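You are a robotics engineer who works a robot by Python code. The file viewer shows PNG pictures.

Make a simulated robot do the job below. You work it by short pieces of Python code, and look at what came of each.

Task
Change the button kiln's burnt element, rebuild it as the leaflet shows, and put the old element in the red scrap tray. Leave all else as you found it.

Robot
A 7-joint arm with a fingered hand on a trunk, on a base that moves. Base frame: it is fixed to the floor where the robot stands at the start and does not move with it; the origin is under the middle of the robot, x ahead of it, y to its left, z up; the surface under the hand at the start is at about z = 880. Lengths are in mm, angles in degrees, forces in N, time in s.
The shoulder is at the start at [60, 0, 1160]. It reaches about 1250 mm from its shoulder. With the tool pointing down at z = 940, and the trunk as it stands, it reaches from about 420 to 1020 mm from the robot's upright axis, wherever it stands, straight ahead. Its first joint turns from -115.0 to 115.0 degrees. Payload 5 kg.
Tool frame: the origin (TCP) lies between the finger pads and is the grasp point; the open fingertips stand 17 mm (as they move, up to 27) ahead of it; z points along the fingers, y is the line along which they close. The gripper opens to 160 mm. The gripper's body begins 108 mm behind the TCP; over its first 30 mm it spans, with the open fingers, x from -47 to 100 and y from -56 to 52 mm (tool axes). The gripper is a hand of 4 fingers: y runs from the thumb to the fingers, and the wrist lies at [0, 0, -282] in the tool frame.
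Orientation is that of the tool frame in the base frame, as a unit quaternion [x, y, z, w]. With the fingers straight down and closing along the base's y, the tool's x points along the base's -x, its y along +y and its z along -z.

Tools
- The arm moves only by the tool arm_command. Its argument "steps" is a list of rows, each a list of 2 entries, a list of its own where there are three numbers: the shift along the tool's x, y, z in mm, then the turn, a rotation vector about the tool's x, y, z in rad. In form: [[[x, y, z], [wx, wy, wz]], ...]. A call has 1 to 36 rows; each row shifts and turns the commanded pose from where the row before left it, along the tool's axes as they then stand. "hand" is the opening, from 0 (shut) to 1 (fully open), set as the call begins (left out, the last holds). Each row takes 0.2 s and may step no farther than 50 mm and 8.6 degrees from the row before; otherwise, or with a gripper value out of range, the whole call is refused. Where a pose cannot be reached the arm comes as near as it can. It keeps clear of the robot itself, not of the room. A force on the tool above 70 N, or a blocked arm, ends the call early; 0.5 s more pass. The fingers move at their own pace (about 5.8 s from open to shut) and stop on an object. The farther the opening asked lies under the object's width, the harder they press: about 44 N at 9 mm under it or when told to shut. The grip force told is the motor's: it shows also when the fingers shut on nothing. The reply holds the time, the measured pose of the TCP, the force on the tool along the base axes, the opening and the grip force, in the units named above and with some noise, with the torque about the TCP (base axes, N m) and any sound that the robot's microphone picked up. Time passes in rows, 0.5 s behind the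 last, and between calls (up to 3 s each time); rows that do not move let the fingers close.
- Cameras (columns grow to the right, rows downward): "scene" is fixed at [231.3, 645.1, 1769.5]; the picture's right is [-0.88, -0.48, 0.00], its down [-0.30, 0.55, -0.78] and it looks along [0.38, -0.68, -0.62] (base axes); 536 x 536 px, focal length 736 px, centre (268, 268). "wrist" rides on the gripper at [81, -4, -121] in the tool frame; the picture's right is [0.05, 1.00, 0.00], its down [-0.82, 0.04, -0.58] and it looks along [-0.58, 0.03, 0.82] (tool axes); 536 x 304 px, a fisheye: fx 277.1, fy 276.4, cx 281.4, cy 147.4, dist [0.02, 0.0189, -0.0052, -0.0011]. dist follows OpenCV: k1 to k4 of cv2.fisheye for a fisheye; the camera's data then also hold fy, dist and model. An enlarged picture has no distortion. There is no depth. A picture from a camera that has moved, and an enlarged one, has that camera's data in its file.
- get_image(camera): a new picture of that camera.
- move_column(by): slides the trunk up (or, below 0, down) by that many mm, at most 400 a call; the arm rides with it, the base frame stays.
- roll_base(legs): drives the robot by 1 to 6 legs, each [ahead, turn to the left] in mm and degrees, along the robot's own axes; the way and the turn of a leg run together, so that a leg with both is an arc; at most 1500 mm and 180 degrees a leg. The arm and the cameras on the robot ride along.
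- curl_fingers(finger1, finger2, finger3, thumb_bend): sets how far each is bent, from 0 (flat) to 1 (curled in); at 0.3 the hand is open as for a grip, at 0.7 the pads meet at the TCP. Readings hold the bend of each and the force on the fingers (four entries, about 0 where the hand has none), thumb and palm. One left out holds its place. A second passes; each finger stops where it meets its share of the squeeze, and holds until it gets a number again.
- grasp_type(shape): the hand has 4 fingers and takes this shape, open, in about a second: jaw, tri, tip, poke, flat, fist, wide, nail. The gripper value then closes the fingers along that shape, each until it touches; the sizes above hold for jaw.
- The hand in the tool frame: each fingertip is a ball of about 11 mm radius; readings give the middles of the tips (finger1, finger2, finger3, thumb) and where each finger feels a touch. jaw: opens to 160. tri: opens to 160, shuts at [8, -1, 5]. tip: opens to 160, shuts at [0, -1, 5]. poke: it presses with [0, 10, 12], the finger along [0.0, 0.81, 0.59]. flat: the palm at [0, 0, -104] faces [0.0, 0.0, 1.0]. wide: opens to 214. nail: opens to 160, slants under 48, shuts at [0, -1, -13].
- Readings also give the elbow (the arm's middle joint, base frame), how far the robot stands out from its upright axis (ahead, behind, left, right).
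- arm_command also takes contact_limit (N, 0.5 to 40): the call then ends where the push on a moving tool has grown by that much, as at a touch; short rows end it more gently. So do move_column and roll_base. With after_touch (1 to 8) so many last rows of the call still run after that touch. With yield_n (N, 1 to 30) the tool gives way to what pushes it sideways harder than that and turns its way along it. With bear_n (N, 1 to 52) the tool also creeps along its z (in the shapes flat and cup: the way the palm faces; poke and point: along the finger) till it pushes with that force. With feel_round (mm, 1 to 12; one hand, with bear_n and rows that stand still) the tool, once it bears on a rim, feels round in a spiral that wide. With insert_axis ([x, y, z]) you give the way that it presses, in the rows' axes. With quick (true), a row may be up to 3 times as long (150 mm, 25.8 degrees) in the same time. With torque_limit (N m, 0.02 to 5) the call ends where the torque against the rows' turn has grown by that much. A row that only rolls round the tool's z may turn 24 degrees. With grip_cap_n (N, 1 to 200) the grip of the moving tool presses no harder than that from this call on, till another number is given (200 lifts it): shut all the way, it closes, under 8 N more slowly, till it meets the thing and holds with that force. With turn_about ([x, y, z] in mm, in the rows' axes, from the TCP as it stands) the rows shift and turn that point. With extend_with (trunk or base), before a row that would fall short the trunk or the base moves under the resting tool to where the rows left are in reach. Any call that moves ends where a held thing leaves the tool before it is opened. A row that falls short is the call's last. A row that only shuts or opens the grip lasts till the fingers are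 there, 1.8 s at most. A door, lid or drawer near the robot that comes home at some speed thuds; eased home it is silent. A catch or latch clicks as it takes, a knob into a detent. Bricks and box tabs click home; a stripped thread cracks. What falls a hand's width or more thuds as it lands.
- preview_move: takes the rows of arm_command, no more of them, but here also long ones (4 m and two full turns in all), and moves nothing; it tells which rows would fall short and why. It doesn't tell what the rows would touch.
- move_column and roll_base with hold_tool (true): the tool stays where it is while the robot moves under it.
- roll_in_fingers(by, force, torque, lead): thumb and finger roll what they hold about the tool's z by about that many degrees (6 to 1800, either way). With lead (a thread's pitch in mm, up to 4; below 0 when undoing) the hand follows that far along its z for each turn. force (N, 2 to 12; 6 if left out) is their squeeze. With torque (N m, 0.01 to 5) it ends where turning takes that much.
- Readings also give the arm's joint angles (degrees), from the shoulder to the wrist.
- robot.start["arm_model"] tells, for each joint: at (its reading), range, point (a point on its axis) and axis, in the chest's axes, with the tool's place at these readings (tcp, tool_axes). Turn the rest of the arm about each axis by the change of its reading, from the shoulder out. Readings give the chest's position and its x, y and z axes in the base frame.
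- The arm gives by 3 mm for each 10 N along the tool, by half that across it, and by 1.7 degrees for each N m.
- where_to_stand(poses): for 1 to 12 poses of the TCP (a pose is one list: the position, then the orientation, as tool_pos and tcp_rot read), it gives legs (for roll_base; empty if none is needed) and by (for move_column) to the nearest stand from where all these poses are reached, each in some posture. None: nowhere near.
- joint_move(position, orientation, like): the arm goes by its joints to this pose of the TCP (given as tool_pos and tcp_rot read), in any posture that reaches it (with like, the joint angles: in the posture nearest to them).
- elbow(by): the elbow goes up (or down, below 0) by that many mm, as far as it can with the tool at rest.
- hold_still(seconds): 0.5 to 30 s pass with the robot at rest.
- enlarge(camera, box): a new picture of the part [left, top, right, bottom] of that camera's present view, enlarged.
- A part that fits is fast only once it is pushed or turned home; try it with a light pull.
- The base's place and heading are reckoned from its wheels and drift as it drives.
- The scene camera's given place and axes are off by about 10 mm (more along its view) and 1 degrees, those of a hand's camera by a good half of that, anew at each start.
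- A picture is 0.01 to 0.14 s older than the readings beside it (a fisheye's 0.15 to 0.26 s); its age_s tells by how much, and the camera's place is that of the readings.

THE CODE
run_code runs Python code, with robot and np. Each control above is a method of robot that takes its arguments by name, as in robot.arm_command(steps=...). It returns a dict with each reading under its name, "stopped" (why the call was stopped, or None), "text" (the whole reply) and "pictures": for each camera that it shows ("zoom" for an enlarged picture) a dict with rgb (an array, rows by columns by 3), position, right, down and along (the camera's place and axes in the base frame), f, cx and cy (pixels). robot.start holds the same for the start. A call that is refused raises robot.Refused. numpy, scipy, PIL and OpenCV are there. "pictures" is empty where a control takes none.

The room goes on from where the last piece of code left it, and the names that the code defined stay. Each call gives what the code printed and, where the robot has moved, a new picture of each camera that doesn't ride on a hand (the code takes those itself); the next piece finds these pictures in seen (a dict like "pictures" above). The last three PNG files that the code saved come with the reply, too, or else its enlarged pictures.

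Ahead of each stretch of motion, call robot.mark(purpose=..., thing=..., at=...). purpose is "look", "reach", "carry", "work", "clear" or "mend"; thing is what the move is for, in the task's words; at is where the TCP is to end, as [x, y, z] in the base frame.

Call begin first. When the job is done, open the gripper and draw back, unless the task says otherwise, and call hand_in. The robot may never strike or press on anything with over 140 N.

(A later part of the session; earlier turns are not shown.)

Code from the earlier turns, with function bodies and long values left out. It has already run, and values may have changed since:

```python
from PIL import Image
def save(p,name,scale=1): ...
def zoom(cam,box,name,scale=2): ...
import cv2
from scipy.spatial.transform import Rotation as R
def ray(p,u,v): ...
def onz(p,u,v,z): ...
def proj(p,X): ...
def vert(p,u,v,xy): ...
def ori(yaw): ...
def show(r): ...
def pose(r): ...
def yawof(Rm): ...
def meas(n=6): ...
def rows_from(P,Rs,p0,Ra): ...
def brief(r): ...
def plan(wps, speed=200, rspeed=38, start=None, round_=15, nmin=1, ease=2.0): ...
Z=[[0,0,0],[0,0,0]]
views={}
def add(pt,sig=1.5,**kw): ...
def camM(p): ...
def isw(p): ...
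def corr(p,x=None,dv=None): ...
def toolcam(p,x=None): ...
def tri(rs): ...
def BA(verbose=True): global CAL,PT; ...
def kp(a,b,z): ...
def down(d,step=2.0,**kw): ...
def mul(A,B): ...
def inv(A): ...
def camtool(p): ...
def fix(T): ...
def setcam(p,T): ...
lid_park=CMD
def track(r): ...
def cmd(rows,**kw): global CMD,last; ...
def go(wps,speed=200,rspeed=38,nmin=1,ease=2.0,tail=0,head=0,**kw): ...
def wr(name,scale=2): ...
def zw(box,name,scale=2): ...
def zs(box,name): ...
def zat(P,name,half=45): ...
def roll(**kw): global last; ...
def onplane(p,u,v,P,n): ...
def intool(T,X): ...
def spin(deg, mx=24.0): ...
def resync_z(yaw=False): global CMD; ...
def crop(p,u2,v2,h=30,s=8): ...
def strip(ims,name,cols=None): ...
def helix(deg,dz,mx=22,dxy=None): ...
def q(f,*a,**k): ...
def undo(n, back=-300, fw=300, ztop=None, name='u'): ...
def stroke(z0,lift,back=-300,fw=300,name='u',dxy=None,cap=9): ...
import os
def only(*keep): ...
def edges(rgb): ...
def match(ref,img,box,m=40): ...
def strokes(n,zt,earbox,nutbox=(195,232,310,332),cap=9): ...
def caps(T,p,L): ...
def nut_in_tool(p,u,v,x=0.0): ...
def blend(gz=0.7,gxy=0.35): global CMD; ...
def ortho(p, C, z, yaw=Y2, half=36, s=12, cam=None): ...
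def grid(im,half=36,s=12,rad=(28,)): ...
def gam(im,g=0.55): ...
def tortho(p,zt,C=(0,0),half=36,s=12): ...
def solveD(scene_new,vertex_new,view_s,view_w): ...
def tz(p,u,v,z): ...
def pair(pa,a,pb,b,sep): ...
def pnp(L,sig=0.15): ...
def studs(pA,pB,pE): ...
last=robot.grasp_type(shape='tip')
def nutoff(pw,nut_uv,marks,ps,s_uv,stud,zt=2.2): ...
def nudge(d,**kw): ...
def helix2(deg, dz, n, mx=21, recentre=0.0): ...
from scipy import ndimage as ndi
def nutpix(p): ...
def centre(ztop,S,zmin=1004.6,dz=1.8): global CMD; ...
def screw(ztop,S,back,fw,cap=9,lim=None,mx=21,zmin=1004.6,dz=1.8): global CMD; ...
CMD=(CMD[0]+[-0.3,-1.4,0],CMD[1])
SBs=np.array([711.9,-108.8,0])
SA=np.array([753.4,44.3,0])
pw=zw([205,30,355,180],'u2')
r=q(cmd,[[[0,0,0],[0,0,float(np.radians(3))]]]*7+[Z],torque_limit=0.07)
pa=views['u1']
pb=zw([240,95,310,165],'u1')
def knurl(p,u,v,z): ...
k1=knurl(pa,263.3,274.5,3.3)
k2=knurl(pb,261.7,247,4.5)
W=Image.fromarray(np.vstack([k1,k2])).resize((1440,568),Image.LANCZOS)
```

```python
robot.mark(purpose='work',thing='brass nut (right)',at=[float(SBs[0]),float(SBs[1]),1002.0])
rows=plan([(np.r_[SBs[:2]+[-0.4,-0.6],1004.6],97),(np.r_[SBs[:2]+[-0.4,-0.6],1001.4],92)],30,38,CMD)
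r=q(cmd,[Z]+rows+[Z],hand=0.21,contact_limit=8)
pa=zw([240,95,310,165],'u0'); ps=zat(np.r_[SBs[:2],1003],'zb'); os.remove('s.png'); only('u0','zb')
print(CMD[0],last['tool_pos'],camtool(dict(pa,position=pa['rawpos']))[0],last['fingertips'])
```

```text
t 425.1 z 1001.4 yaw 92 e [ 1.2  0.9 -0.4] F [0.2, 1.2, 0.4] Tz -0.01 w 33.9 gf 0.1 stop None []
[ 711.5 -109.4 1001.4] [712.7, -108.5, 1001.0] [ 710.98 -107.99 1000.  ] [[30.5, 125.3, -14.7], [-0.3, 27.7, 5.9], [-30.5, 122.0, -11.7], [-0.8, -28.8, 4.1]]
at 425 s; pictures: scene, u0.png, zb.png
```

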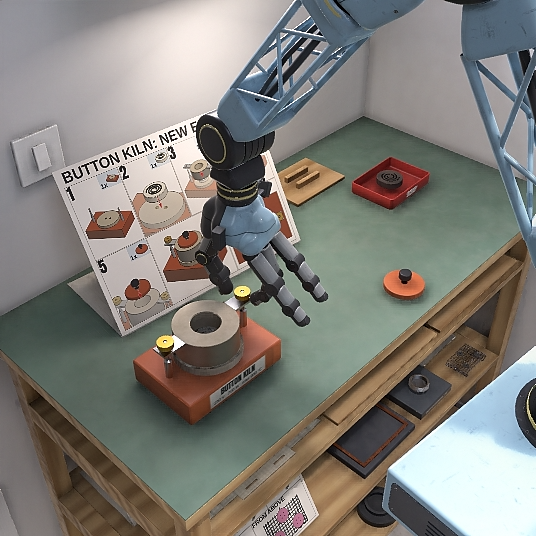

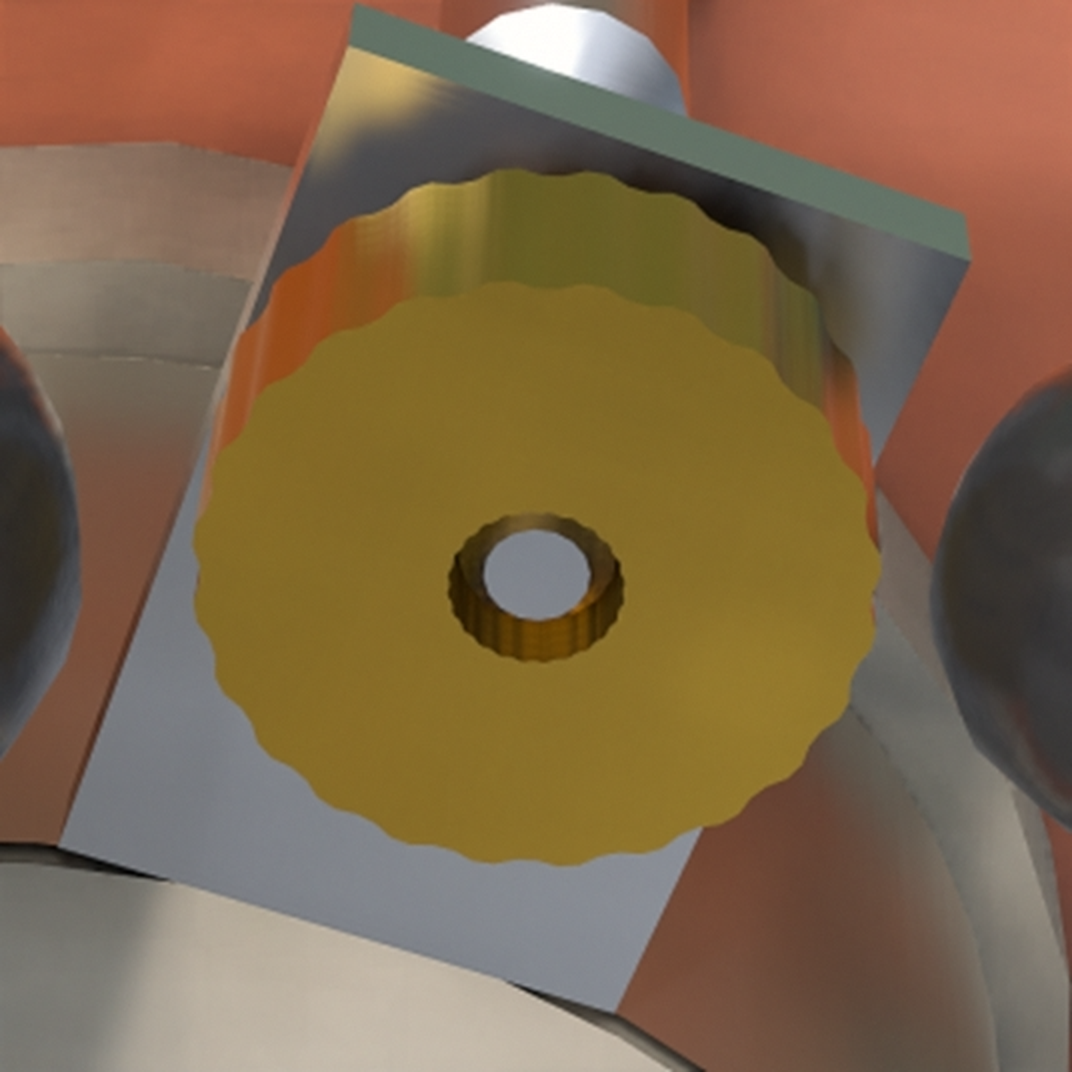

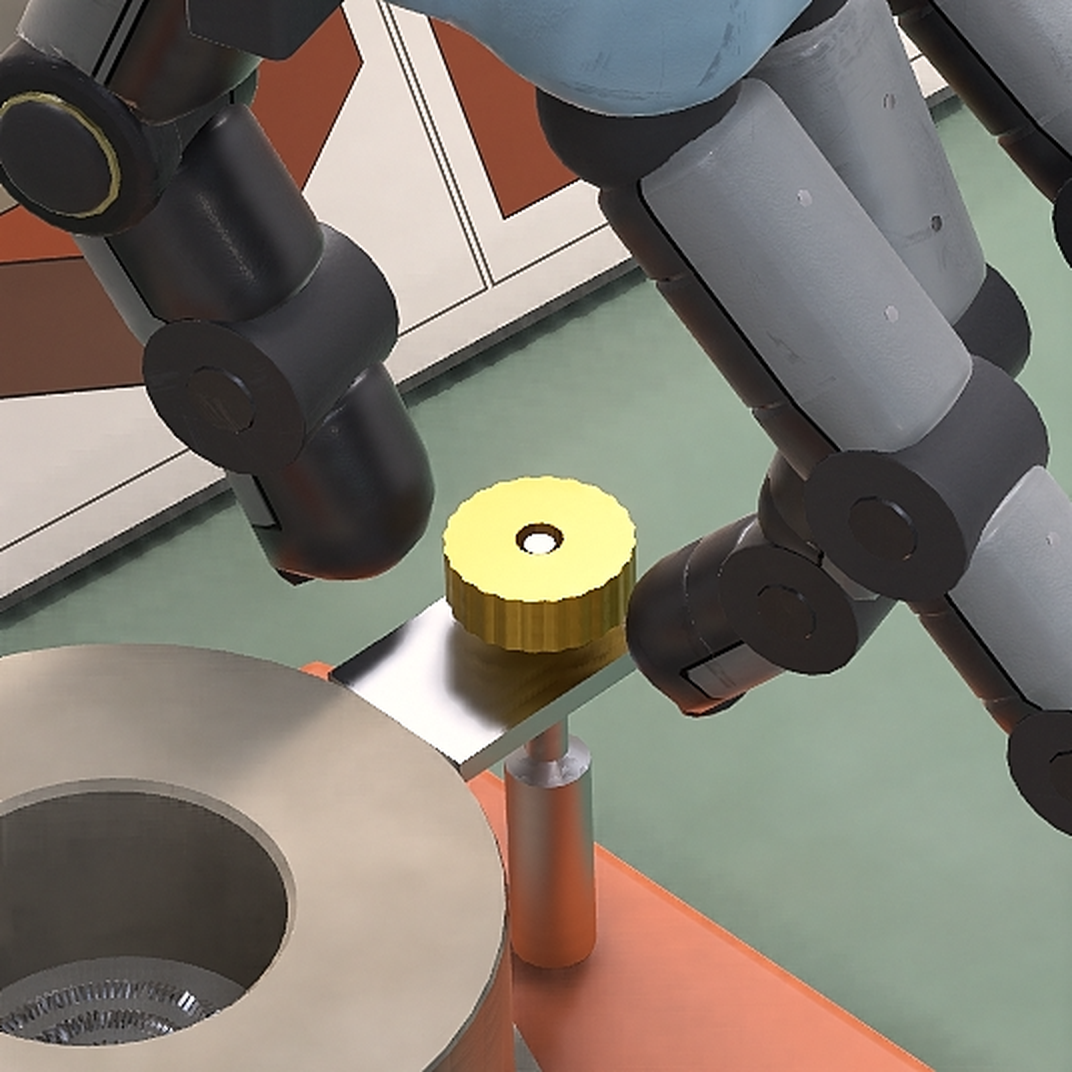

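```python
def nutfit(p,u,v,zs_=np.arange(-4,7,0.25),R0=None):
    # radius and knurl phase from the edge away from the camera and the one near it
    out=[]
    for z in (0.0,):
        k=knurl(p,u,v,z); g=np.abs(np.diff(ndi.gaussian_filter(k.astype(float),(1,1,0)),axis=0)).sum(2); e=11+0.05*(g.argmax(0)+0.5); a=np.radians(np.arange(0,360,0.5))
        ph=0; rs=[]
        for c0 in (0,180):
            idx=(np.arange(-90,90)+2*c0)%720; x=e[idx]; rs.append(np.median(x)); x=np.clip(x-np.median(x),-0.3,0.3); ph=ph+(x*np.exp(24j*a[idx])).sum()
        return np.mean(rs),np.degrees(np.angle(ph))/24
print('now',nutfit(pa,268,293.5),yawof(R.from_quat(last['tcp_rot'])),'before',nutfit(pb,261.7,247))
for z in (-2,-1,0,1): print(z,tz(pa,536,587,z))
cs=corr(views['zb'])
for P in ([0,27.7,5.9],[0,-29.5,4.1]): print(2*proj(cs,CMD[0]+CMD[1].apply(P)))
print(2*proj(cs,np.r_[SBs[:2],1002]))
```

```text
now (np.float64(12.899999999999999), np.float64(6.327297896402946)) [90.97 -0.08  0.08] before (np.float64(12.4125), np.float64(0.35555761926347557))
-2 [ 1.7   0.14 -2.  ]
-1 [ 1.07  0.15 -1.  ]
0 [0.44 0.16 0.  ]
1 [-0.19  0.17  1.  ]
[[727.   634.31]]
[[353.28 500.78]]
[[538.33 538.84]]
at 425 s; pictures: none, as the robot has not moved
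```

```python
r=q(cmd,[[[0.3,0.7,0],[0,0,0]],Z,Z,Z,Z]+[[[0,0,0],[0,0,float(np.radians(3))]]]*12+[Z],hand=0.05,grip_cap_n=18,torque_limit=0.19)
print(r.get('touch'),r['tool_pos'],yawof(R.from_quat(r['tcp_rot'])),r['fingertips'],r['wrist_torque'])
pb=zw([240,95,310,165],'u1'); ps=zs([120,265,290,435],'zk19')
W=Image.new('RGB',(1072,536)); W.paste(Image.fromarray(pa['rgb']),(0,0)); W.paste(Image.fromarray(pb['rgb']),(536,0)); W.save('s.png'); only('zk19')
```

```text
t 429.9 z 1001.2 yaw 64 e [1.79 0.72 0.26] F [-0.6, -1.4, -0.2] Tz 0.18 w 22.3 gf 18.3 stop stopped in row 15: the torque grew by the amount asked; the commanded pose is now the measured one []
[None, [-1.2, 13.0, 4.6], None, [1.0, -13.6, 4.9]] [712.6, -109.0, 1001.5] [63.76 -0.06  0.1 ] [[29.7, 93.6, 4.2], [-0.3, 20.1, 4.9], [-30.6, 94.7, 4.5], [-0.1, -22.2, 4.5]] [-0.01, -0.01, 0.18]
at 430 s; pictures: scene, zk19.png, s.png
```

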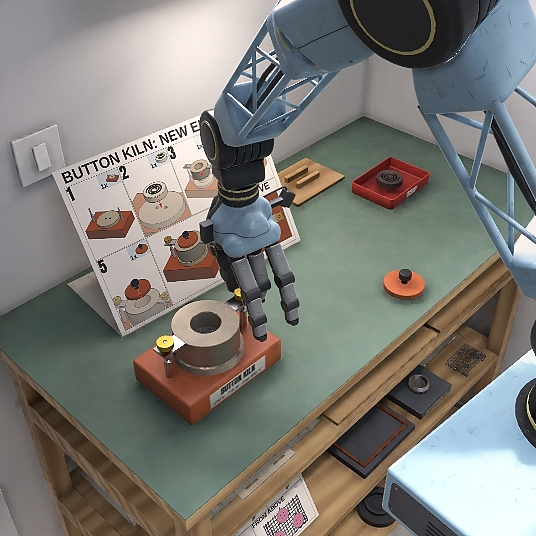

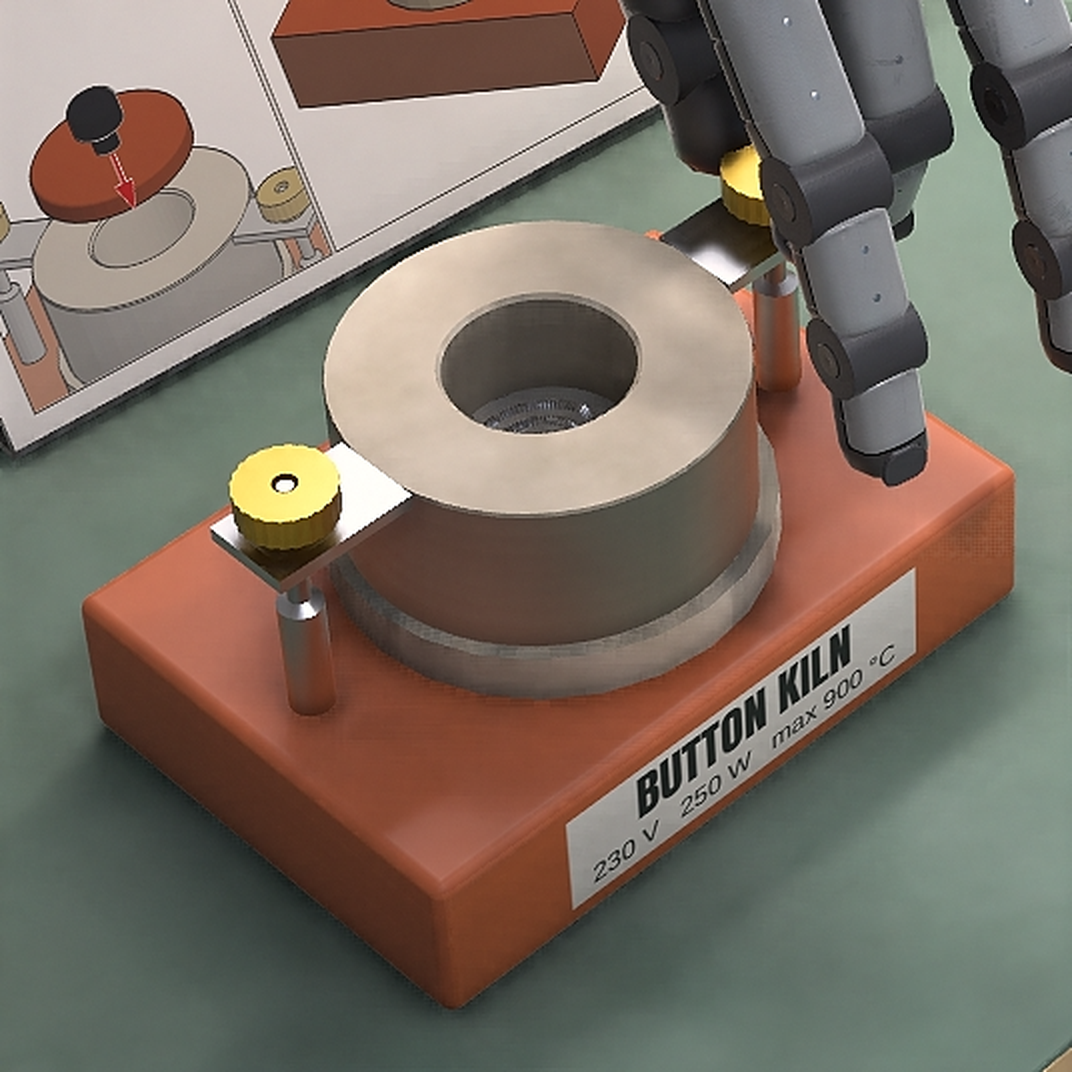

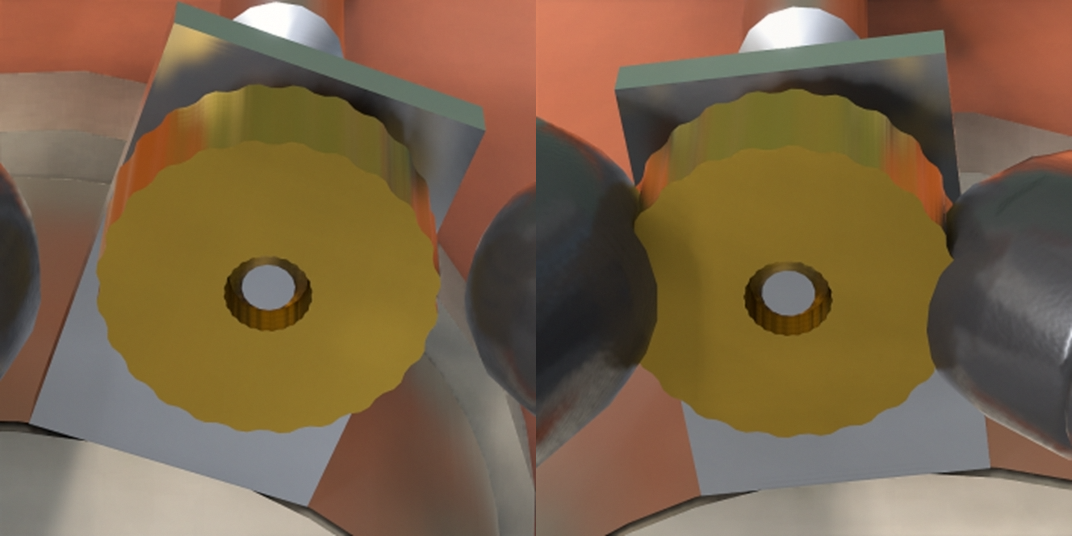

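```python
print('B phase',nutfit(pb,252,298.5))
tgt=np.r_[SA[:2]+[-0.8,-0.4],1001.8]
robot.mark(purpose='reach',thing='brass nut (left)',at=[float(x) for x in tgt])
p0=CMD[0].copy()
rows=[Z,Z]+plan([(p0+[0,0,16],64,70),(p0+(tgt-p0)*0.15+[0,0,32],70),(p0+(tgt-p0)*0.85+[0,0,32],99),(tgt+[0,0,17],103),(tgt,103,50)],180,38,CMD)+[Z]
print(len(rows))
r=q(cmd,rows,hand=0.25)
pa=zw([240,95,310,165],'u0'); ps=zat(np.r_[SA[:2],1003],'za'); os.remove('s.png'); only('u0','za')
print(CMD[0],last['tool_pos'],camtool(dict(pa,position=pa['rawpos']))[0],last['fingertips'])
```

```text
B phase (np.float64(12.875), np.float64(-0.8131731535944353))
14
t 433.9 z 1001.8 yaw 103 e [2.4 0.2 0.5] F [-0.9, 0.4, -0.6] Tz -0.02 w 40.7 gf 0.1 stop None []
[ 752.6   43.9 1001.8] [755.0, 44.1, 1002.3] [ 755.18   45.02 1002.1 ] [[30.3, 125.0, -14.9], [-0.2, 30.8, 7.0], [-29.6, 124.1, -14.2], [-0.4, -33.0, 4.0]]
at 434 s; pictures: scene, u0.png, za.png
```

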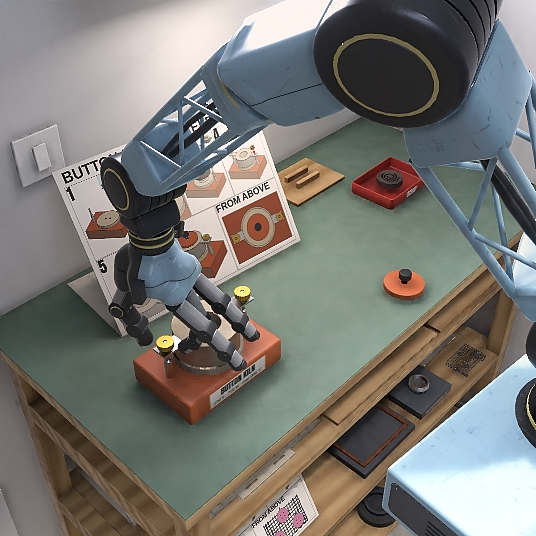

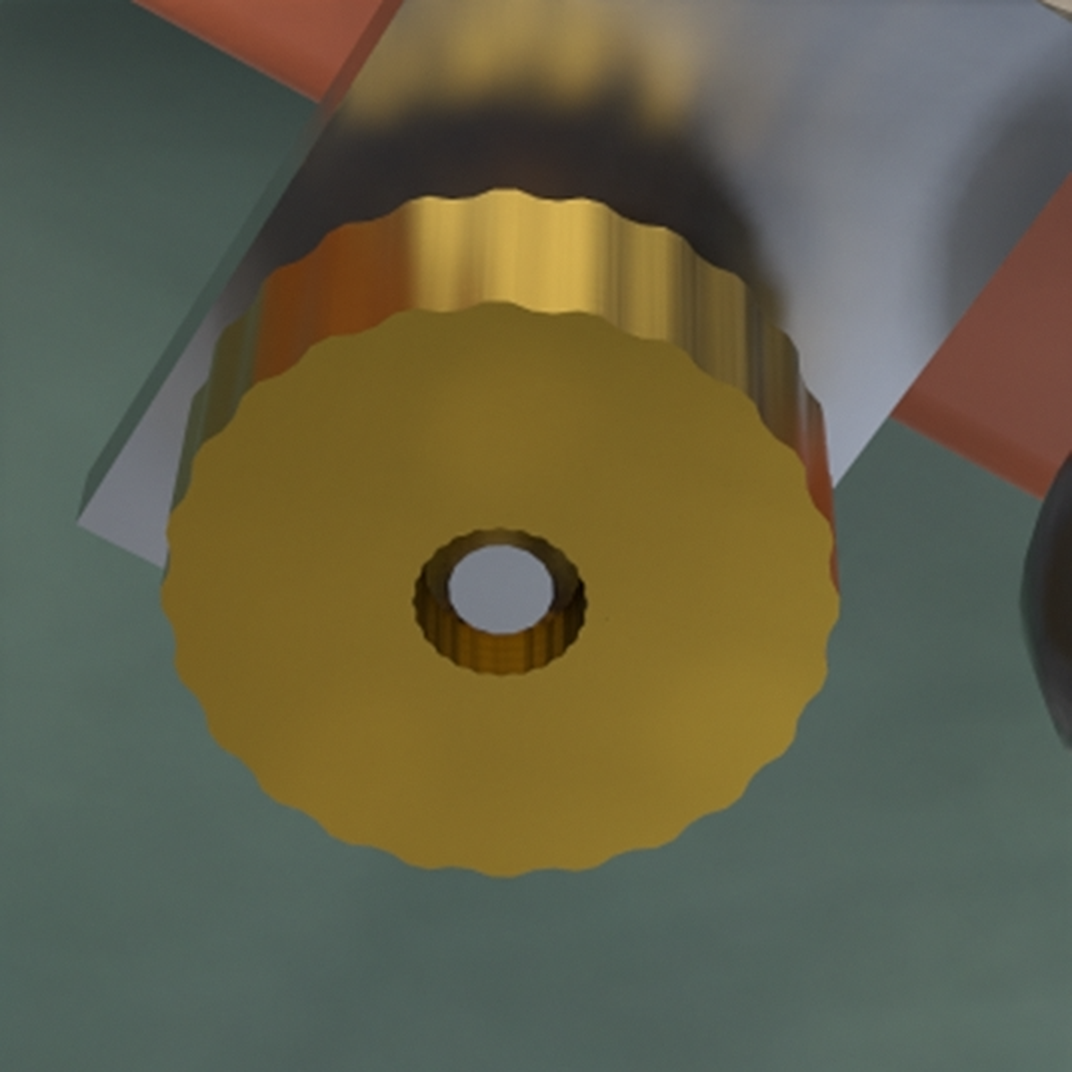

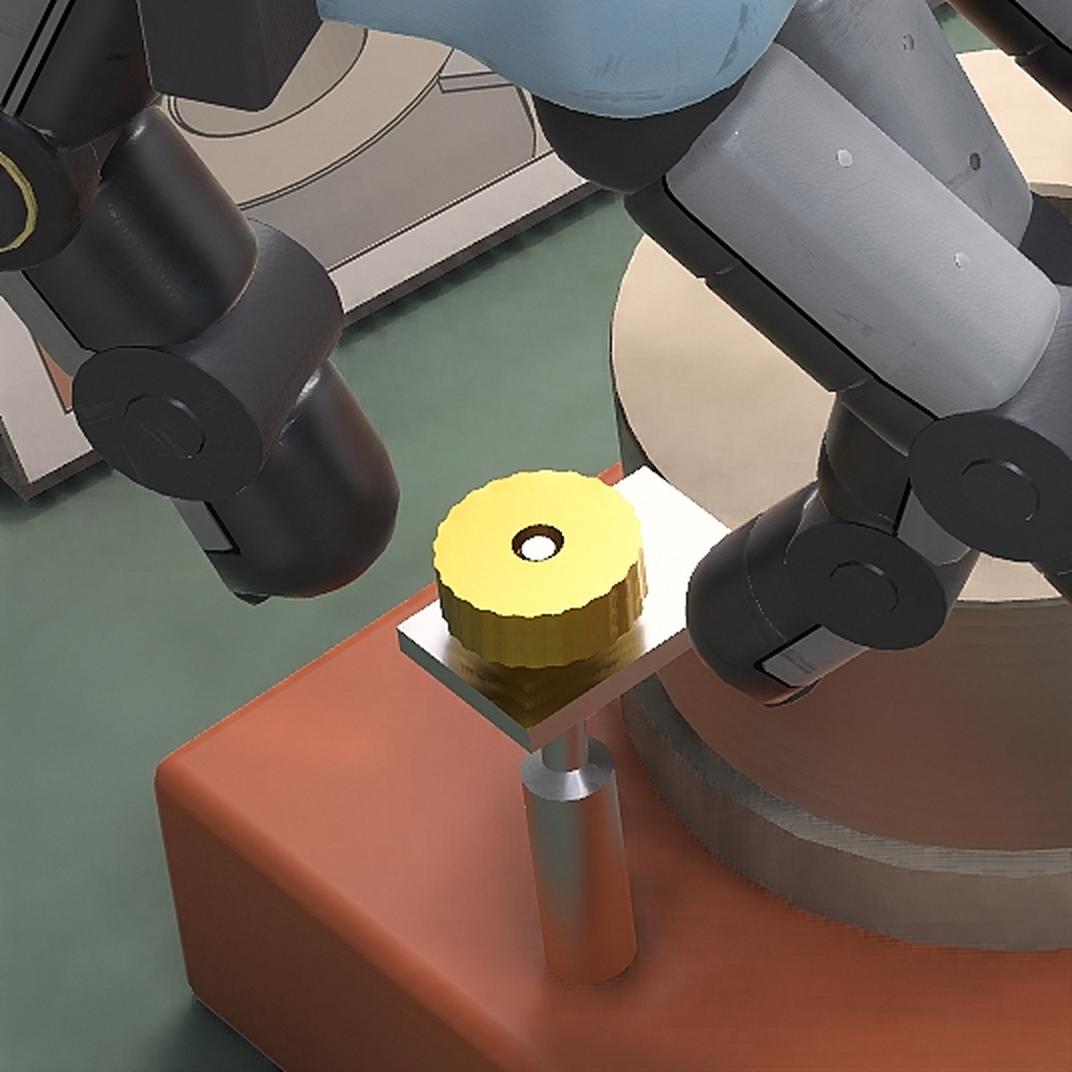

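```python
rad,ph=nutfit(pa,250,301); zn=121*(12.88/rad-1); n=tz(pa,500,602,zn); print(rad,ph,zn,n)
d=[float(np.clip(n[0],-1.5,1.5)),float(n[1]+1.0),float(np.clip(zn,0,1.2))]; print(d)
robot.mark(purpose='work',thing='brass nut (left)',at=[float(SA[0]),float(SA[1]),1001.5])
r=q(cmd,[[d,[0,0,0]],Z,Z,Z,Z,Z]+[[[0,0,0],[0,0,float(np.radians(3.5))]]]*15+[Z],hand=0.05,grip_cap_n=18,torque_limit=0.18)
print(r.get('touch'),r['tool_pos'],yawof(R.from_quat(r['tcp_rot'])),r['fingertips'],r['wrist_torque'])
pb=zw([240,95,310,165],'u1'); ps=zs([120,265,290,435],'zk20')
W=Image.new('RGB',(1072,536)); W.paste(Image.fromarray(pa['rgb']),(0,0)); W.paste(Image.fromarray(pb['rgb']),(536,0)); W.save('s.png'); only('zk20')
```

```text
12.7 -3.206355911606561 1.7149606299212783 [-1.4  -1.17  1.71]
[-1.402702125916477, -0.1687494509762122, 1.2]
t 440.5 z 1000.6 yaw 51 e [2.85 1.1  0.3 ] F [0.2, 0.2, 1.1] Tz 0.13 w 21.4 gf 17.6 stop None []
[None, [0.2, 11.8, 5.9], None, [1.3, -12.5, 3.8]] [755.3, 46.4, 1000.9] [50.41 -0.05  0.1 ] [[29.6, 93.9, 5.1], [0.2, 19.8, 5.4], [-29.3, 94.6, 5.3], [-0.6, -23.4, 3.9]] [0.01, 0.03, 0.13]
at 441 s; pictures: scene, zk20.png, s.png
```

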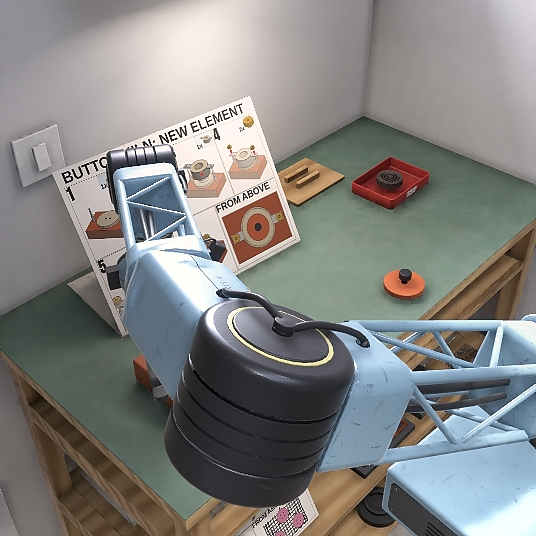

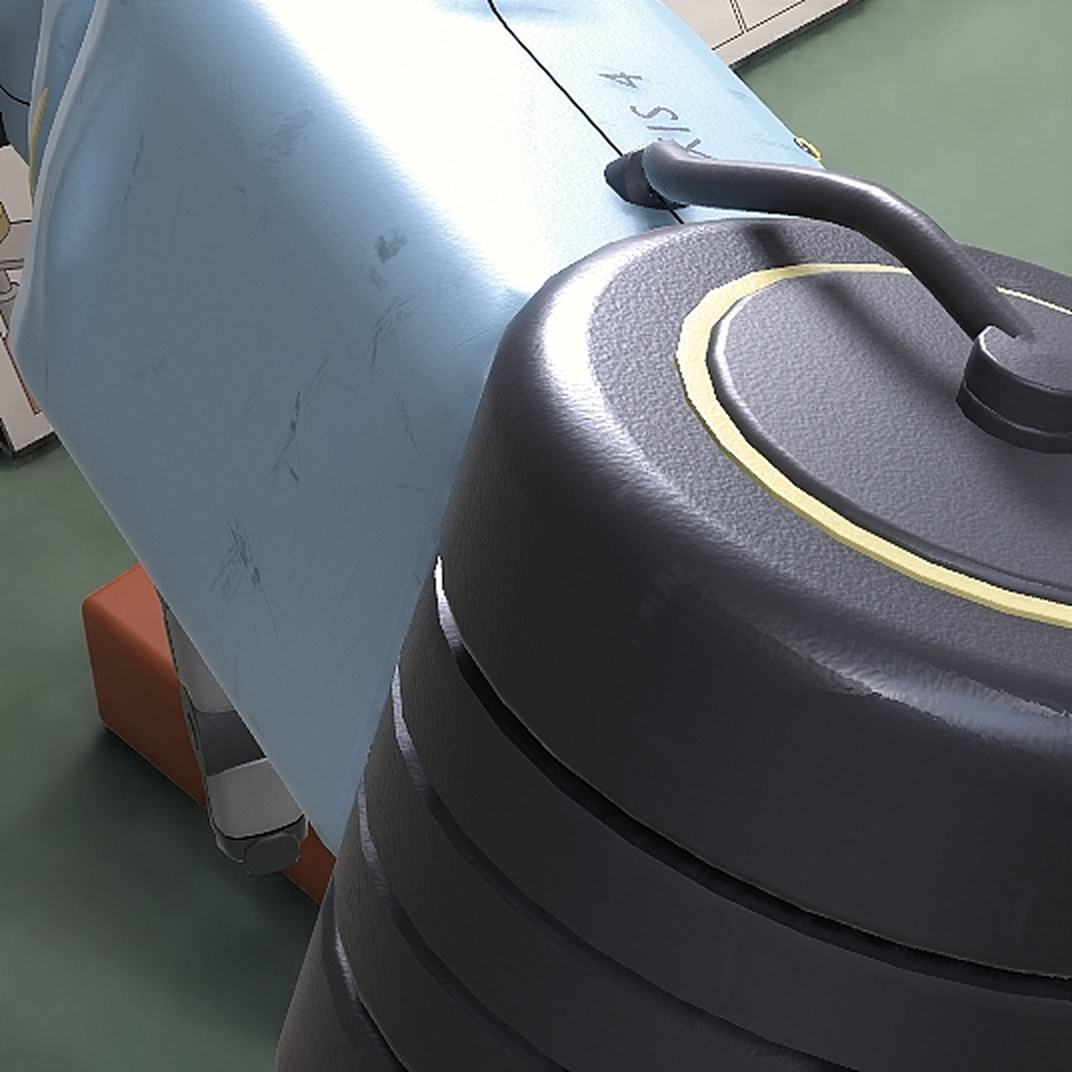

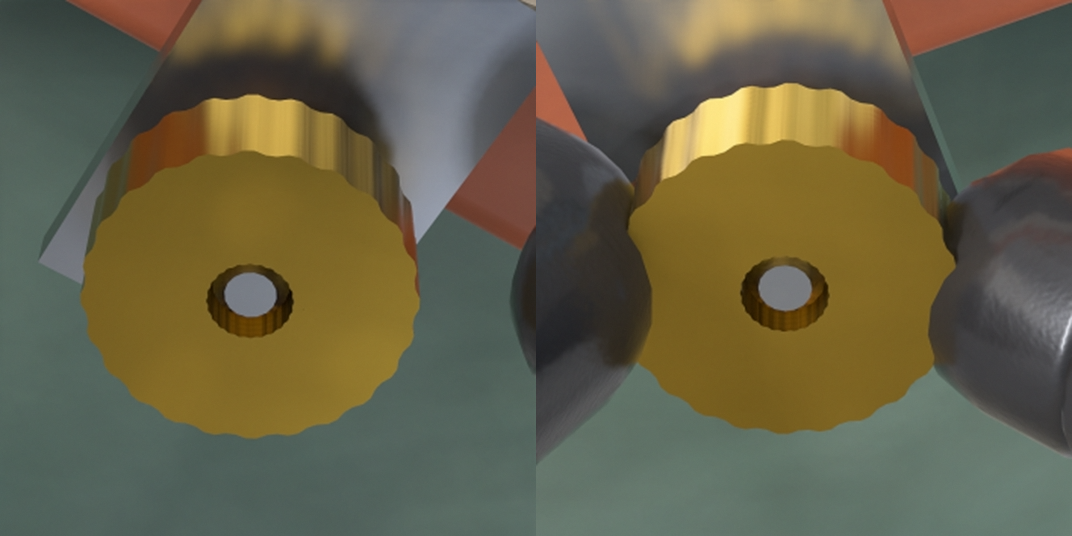

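```python
print(last['elbow'],last['joint angles'],nutfit(pb,249,294))
r=q(cmd,[Z,Z]+helix(44,0.4,12)+[Z],hand=0.21,quick=True)
pa=zw([240,95,310,165],'u0'); print(last['elbow'],last['tool_pos'],nutpix(pa)); os.remove('s.png'); only('u0')
```

```text
[417.5, 349.7, 1364.9] [-84.8, 65.5, -87.5, 115.0, 68.6, 77.9, 172.4] (np.float64(12.9), np.float64(-1.601544734499944))
t 443.3 z 1001.0 yaw 95 e [0.55 2.3  0.3 ] F [0.7, -0.1, -0.1] Tz 0.05 w 34.7 gf 0.0 stop None []
[410.4, 334.2, 1407.4] [753.0, 47.6, 1001.3] (np.float64(257.8090909090909), np.float64(288.5))
at 443 s; pictures: scene, u0.png
```

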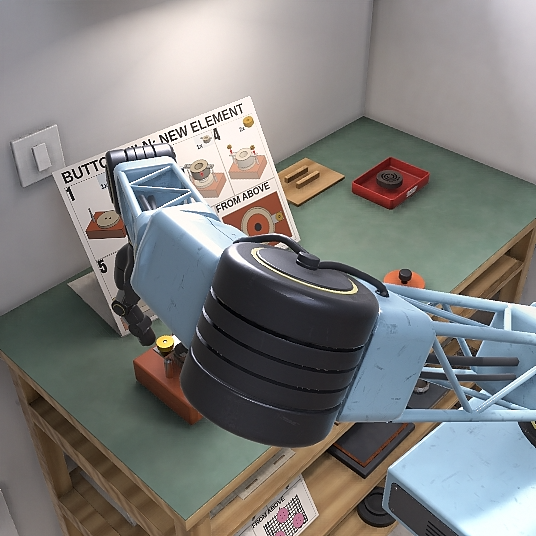

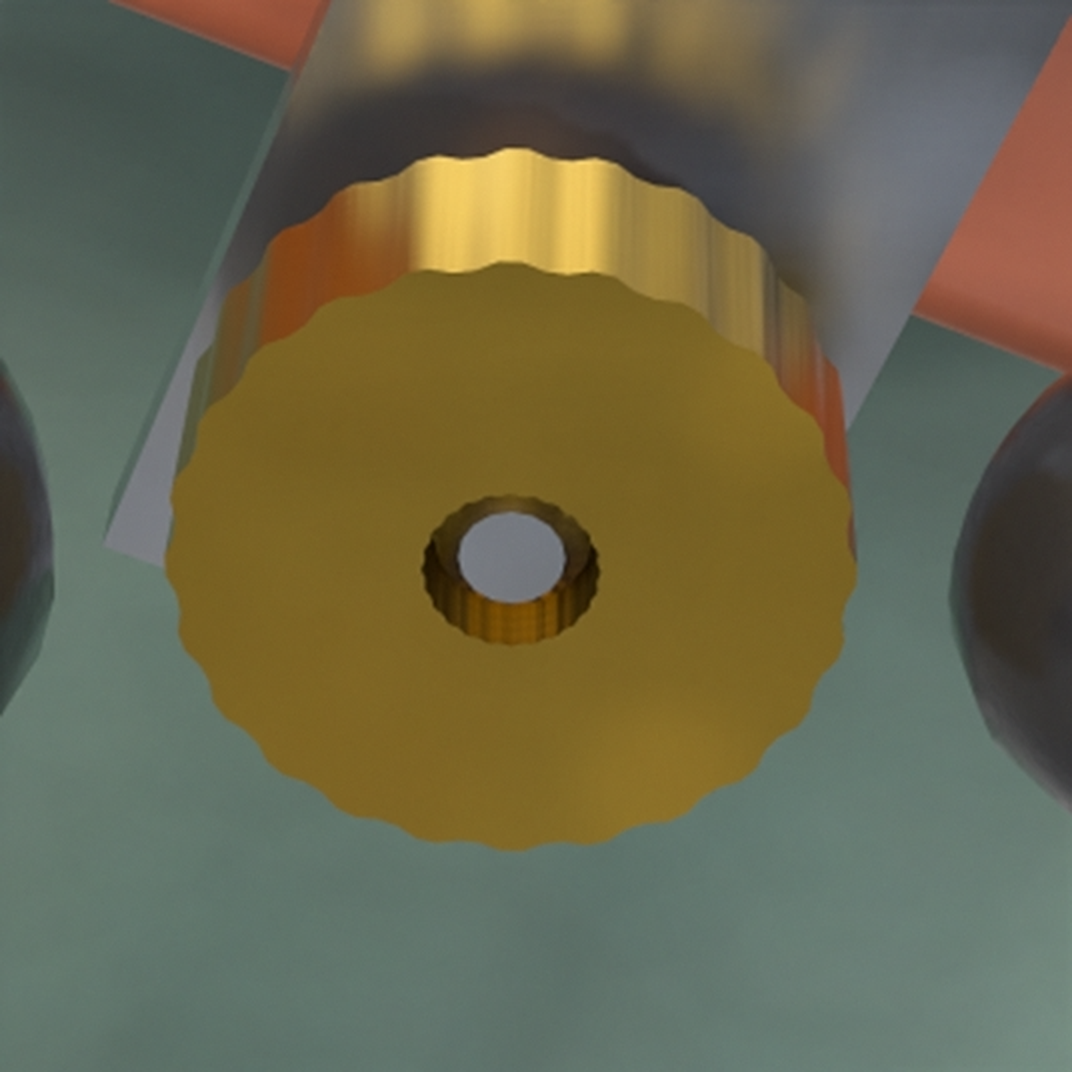

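```python
rad,ph=nutfit(pa,255.5,285); zn=121*(12.88/rad-1); n=tz(pa,511,570,zn); print(rad,ph,zn,n,yawof(R.from_quat(last['tcp_rot'])))
d=[float(np.clip(n[0],-1.0,1.0)),float(n[1]+1.0),0]; print(d)
r=q(cmd,[[d,[0,0,0]],Z,Z,Z,Z]+[[[0,0,0],[0,0,float(np.radians(3.0))]]]*13+[Z],hand=0.05,grip_cap_n=22,torque_limit=0.19)
print(r.get('touch'),r['tool_pos'],yawof(R.from_quat(r['tcp_rot'])),r['fingertips'],r['wrist_torque'],r['elbow'])
pb=zw([240,95,310,165],'u1')
W=Image.new('RGB',(1072,536)); W.paste(Image.fromarray(pa['rgb']),(0,0)); W.paste(Image.fromarray(pb['rgb']),(536,0)); W.save('s.png'); only()
```

```text
12.85 -2.907030114588185 0.28249027237353985 [ 0.96 -0.82  0.28] [94.37 -0.17  0.16]
[0.9585298394540587, 0.18405758922816284, 0]
t 447.3 z 1000.4 yaw 76 e [3.16 1.07 0.45] F [-0.3, -1.6, -1.0] Tz 0.15 w 22.0 gf 21.9 stop stopped in row 12: the torque grew by the amount asked; the commanded pose is now the measured one []
[None, [0.6, 12.0, 5.2], None, [1.5, -13.1, 3.8]] [755.5, 45.4, 1000.8] [75.46 -0.3   0.2 ] [[29.9, 94.9, 4.0], [-0.5, 20.4, 4.6], [-30.4, 95.4, 4.2], [0.4, -22.3, 2.7]] [0.0, 0.04, 0.15] [414.0, 337.9, 1388.9]
at 447 s; pictures: scene, s.png
```

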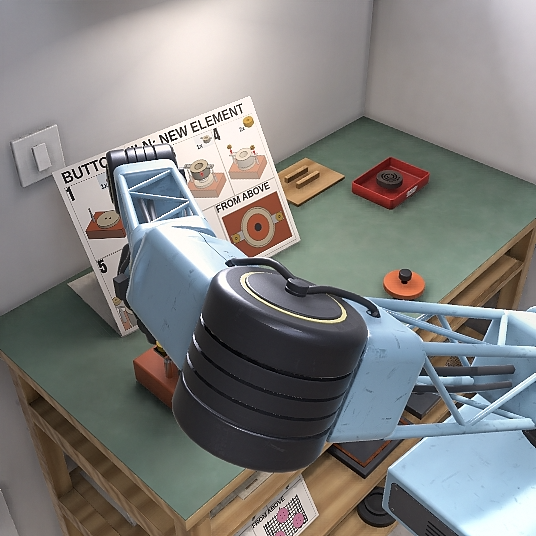

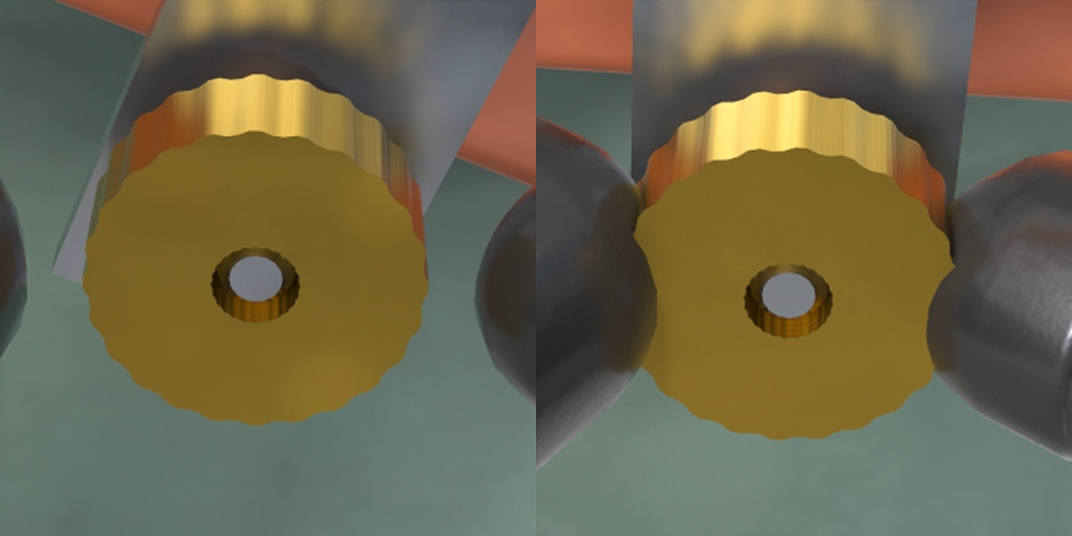

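```python
knob=np.array(lid_park)+ori(-104.5).apply([0,-1,0]); print(lid_park,knob)
YL=105
tgt=knob+ori(YL).apply([0,1,0])+[-1.5,-0.8,4]
robot.mark(purpose='reach',thing='kiln lid',at=[float(x) for x in tgt-[0,0,4]])
p0=CMD[0].copy(); dxy=(tgt-p0)*[1,1,0]
rows=[Z,Z]+plan([(p0+[0,0,20],76,80),(p0+dxy*0.08+[0,0,46],79),(p0+dxy*0.55+[0,0,46],95),(tgt-dxy*0.04+[0,0,55],105),(tgt+[0,0,25],105),(tgt,105,70)],230,38,CMD)+[Z]
print(len(rows),robot.preview_move(steps=rows)['text'])
r=q(cmd,rows,hand=0.28)
pw=zw([205,30,355,180],'u2'); ps=zat(knob,'zl'); os.remove('s.png'); only('u2','zl')
print(CMD[0],last['tool_pos'],camtool(dict(pw,position=pw['rawpos']))[0],last['fingertips'],last['elbow'],last['joint angles'])
```

```text
Traceback (most recent call last):
  File "code111", line 1, in <module>
    knob=np.array(lid_park)+ori(-104.5).apply([0,-1,0]); print(lid_park,knob)
         ~~~~~~~~^^^^^^^^^^
ValueError: setting an array element with a sequence. The requested array has an inhomogeneous shape after 1 dimensions. The detected shape was (2,) + inhomogeneous part.
at 447 s; pictures: none, as the robot has not moved
```

```python
print(lid_park)
knob=np.array(lid_park[0])+ori(-104.5).apply([0,-1,0]); print(knob); assert np.linalg.norm(knob-[525,-377,918.7])<4
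YL=105
tgt=knob+ori(YL).apply([0,1,0])+[-1.5,-0.8,4]
robot.mark(purpose='reach',thing='kiln lid',at=[float(x) for x in tgt-[0,0,4]])
p0=CMD[0].copy(); dxy=(tgt-p0)*[1,1,0]
rows=[Z,Z]+plan([(p0+[0,0,20],76,80),(p0+dxy*0.08+[0,0,46],79),(p0+dxy*0.55+[0,0,46],95),(tgt-dxy*0.04+[0,0,55],105),(tgt+[0,0,25],105),(tgt,105,70)],230,38,CMD)+[Z]
pv=robot.preview_move(steps=rows)['text']; print(len(rows),pv); assert 'every row is in reach' in pv
r=q(cmd,rows,hand=0.28)
pw=zw([205,30,355,180],'u2'); ps=zat(knob,'zl'); os.remove('s.png'); only('u2','zl')
print(CMD[0],last['tool_pos'],camtool(dict(pw,position=pw['rawpos']))[0],last['fingertips'],last['elbow'],last['joint angles'])
```

```text
(array([ 524.97, -377.12,  918.66]), Rotation.from_matrix(array([[ 0.25,  0.97, -0.  ],
                            [ 0.97, -0.25,  0.  ],
                            [ 0.  , -0.  , -1.  ]])))
[ 524.   -376.87  918.66]
20 every row is in reach
fingertips at the last pose, as now bent (base frame): [[439.0, -429.0, 917.0], [503.0, -381.0, 917.0], [423.0, -371.0, 918.0], [544.0, -370.0, 919.0]]
t 452.5 z 922.7 yaw 105 e [ 1.27  1.33 -3.56] F [-0.4, 0.2, 0.0] Tz -0.01 w 45.7 gf 0.1 stop None []
[ 521.53 -377.93  922.66] [522.8, -376.6, 919.1] [ 522.17 -377.3   919.  ] [[30.2, 123.4, -15.8], [-1.0, 32.6, 6.1], [-29.6, 126.2, -15.0], [-0.3, -34.9, 3.3]] [567.9, -12.0, 1482.2] [-30.4, 48.1, -68.9, 131.0, 64.3, 50.6, 62.3]
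at 453 s; pictures: scene, u2.png, zl.png
```

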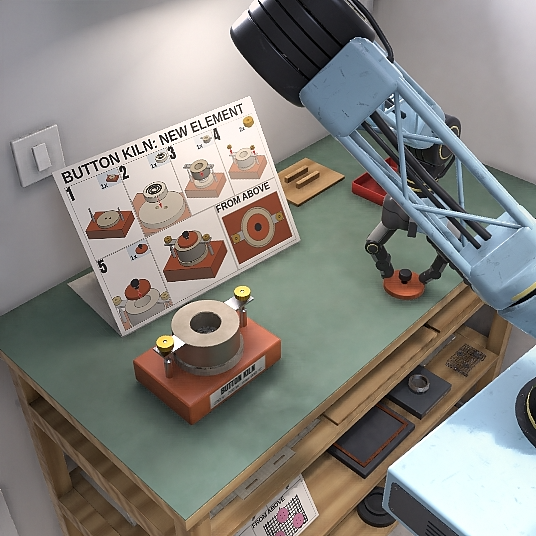

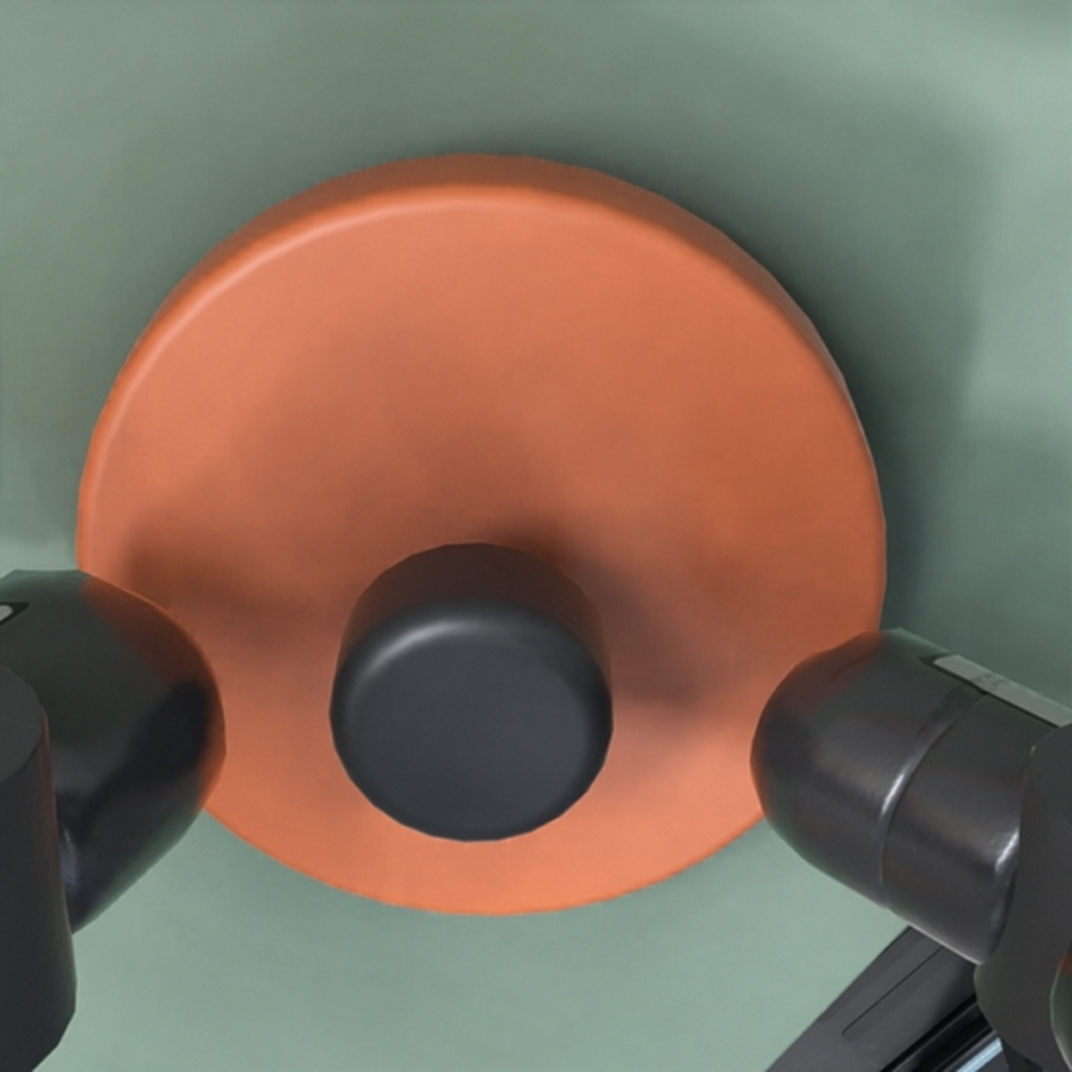

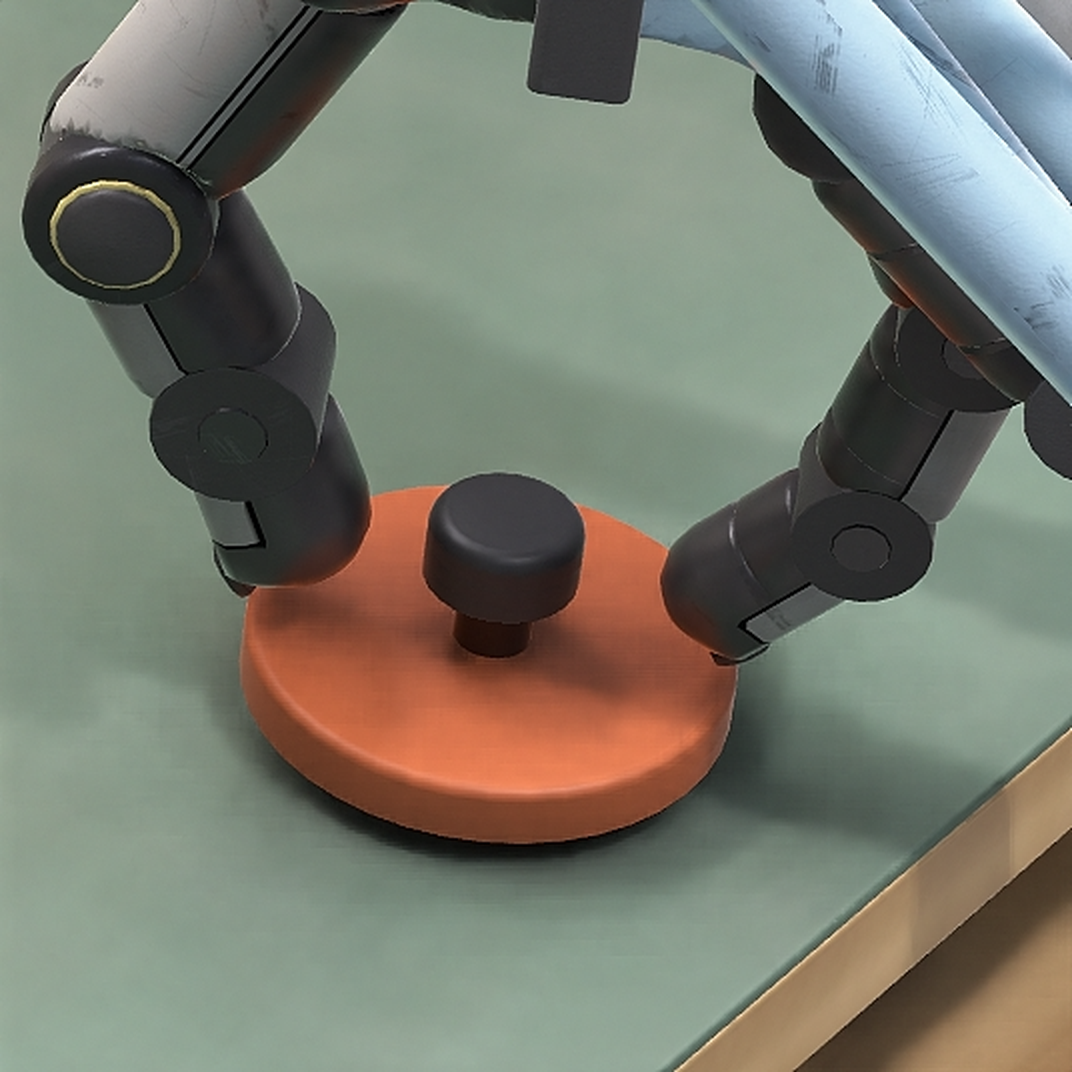

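```python
n=tz(views['u2'],470,730,1.4); print(n)
r=q(cmd,[[[float(n[0])+0.2,float(n[1])+0.9,2.0],[0,0,0]]]+[Z]*6,hand=0.0,grip_cap_n=15); print(r.get('touch'),r['tool_pos'])
pw=zw([205,30,355,180],'u2'); ps=zs([120,265,290,435],'zk21'); only('u2','zk21')
```

```text
[ 1.5  -2.71  1.4 ]
t 454.4 z 920.7 yaw 105 e [ 1.98  2.4  -2.16] F [0.06, -0.25, 0.16] Tz 0.02 w 19.2 gf 14.6 stop None []
[None, [0.7, 10.9, 7.0], None, [0.1, -12.6, 5.3]] [525.7, -376.7, 918.5]
at 454 s; pictures: scene, u2.png, zk21.png
```

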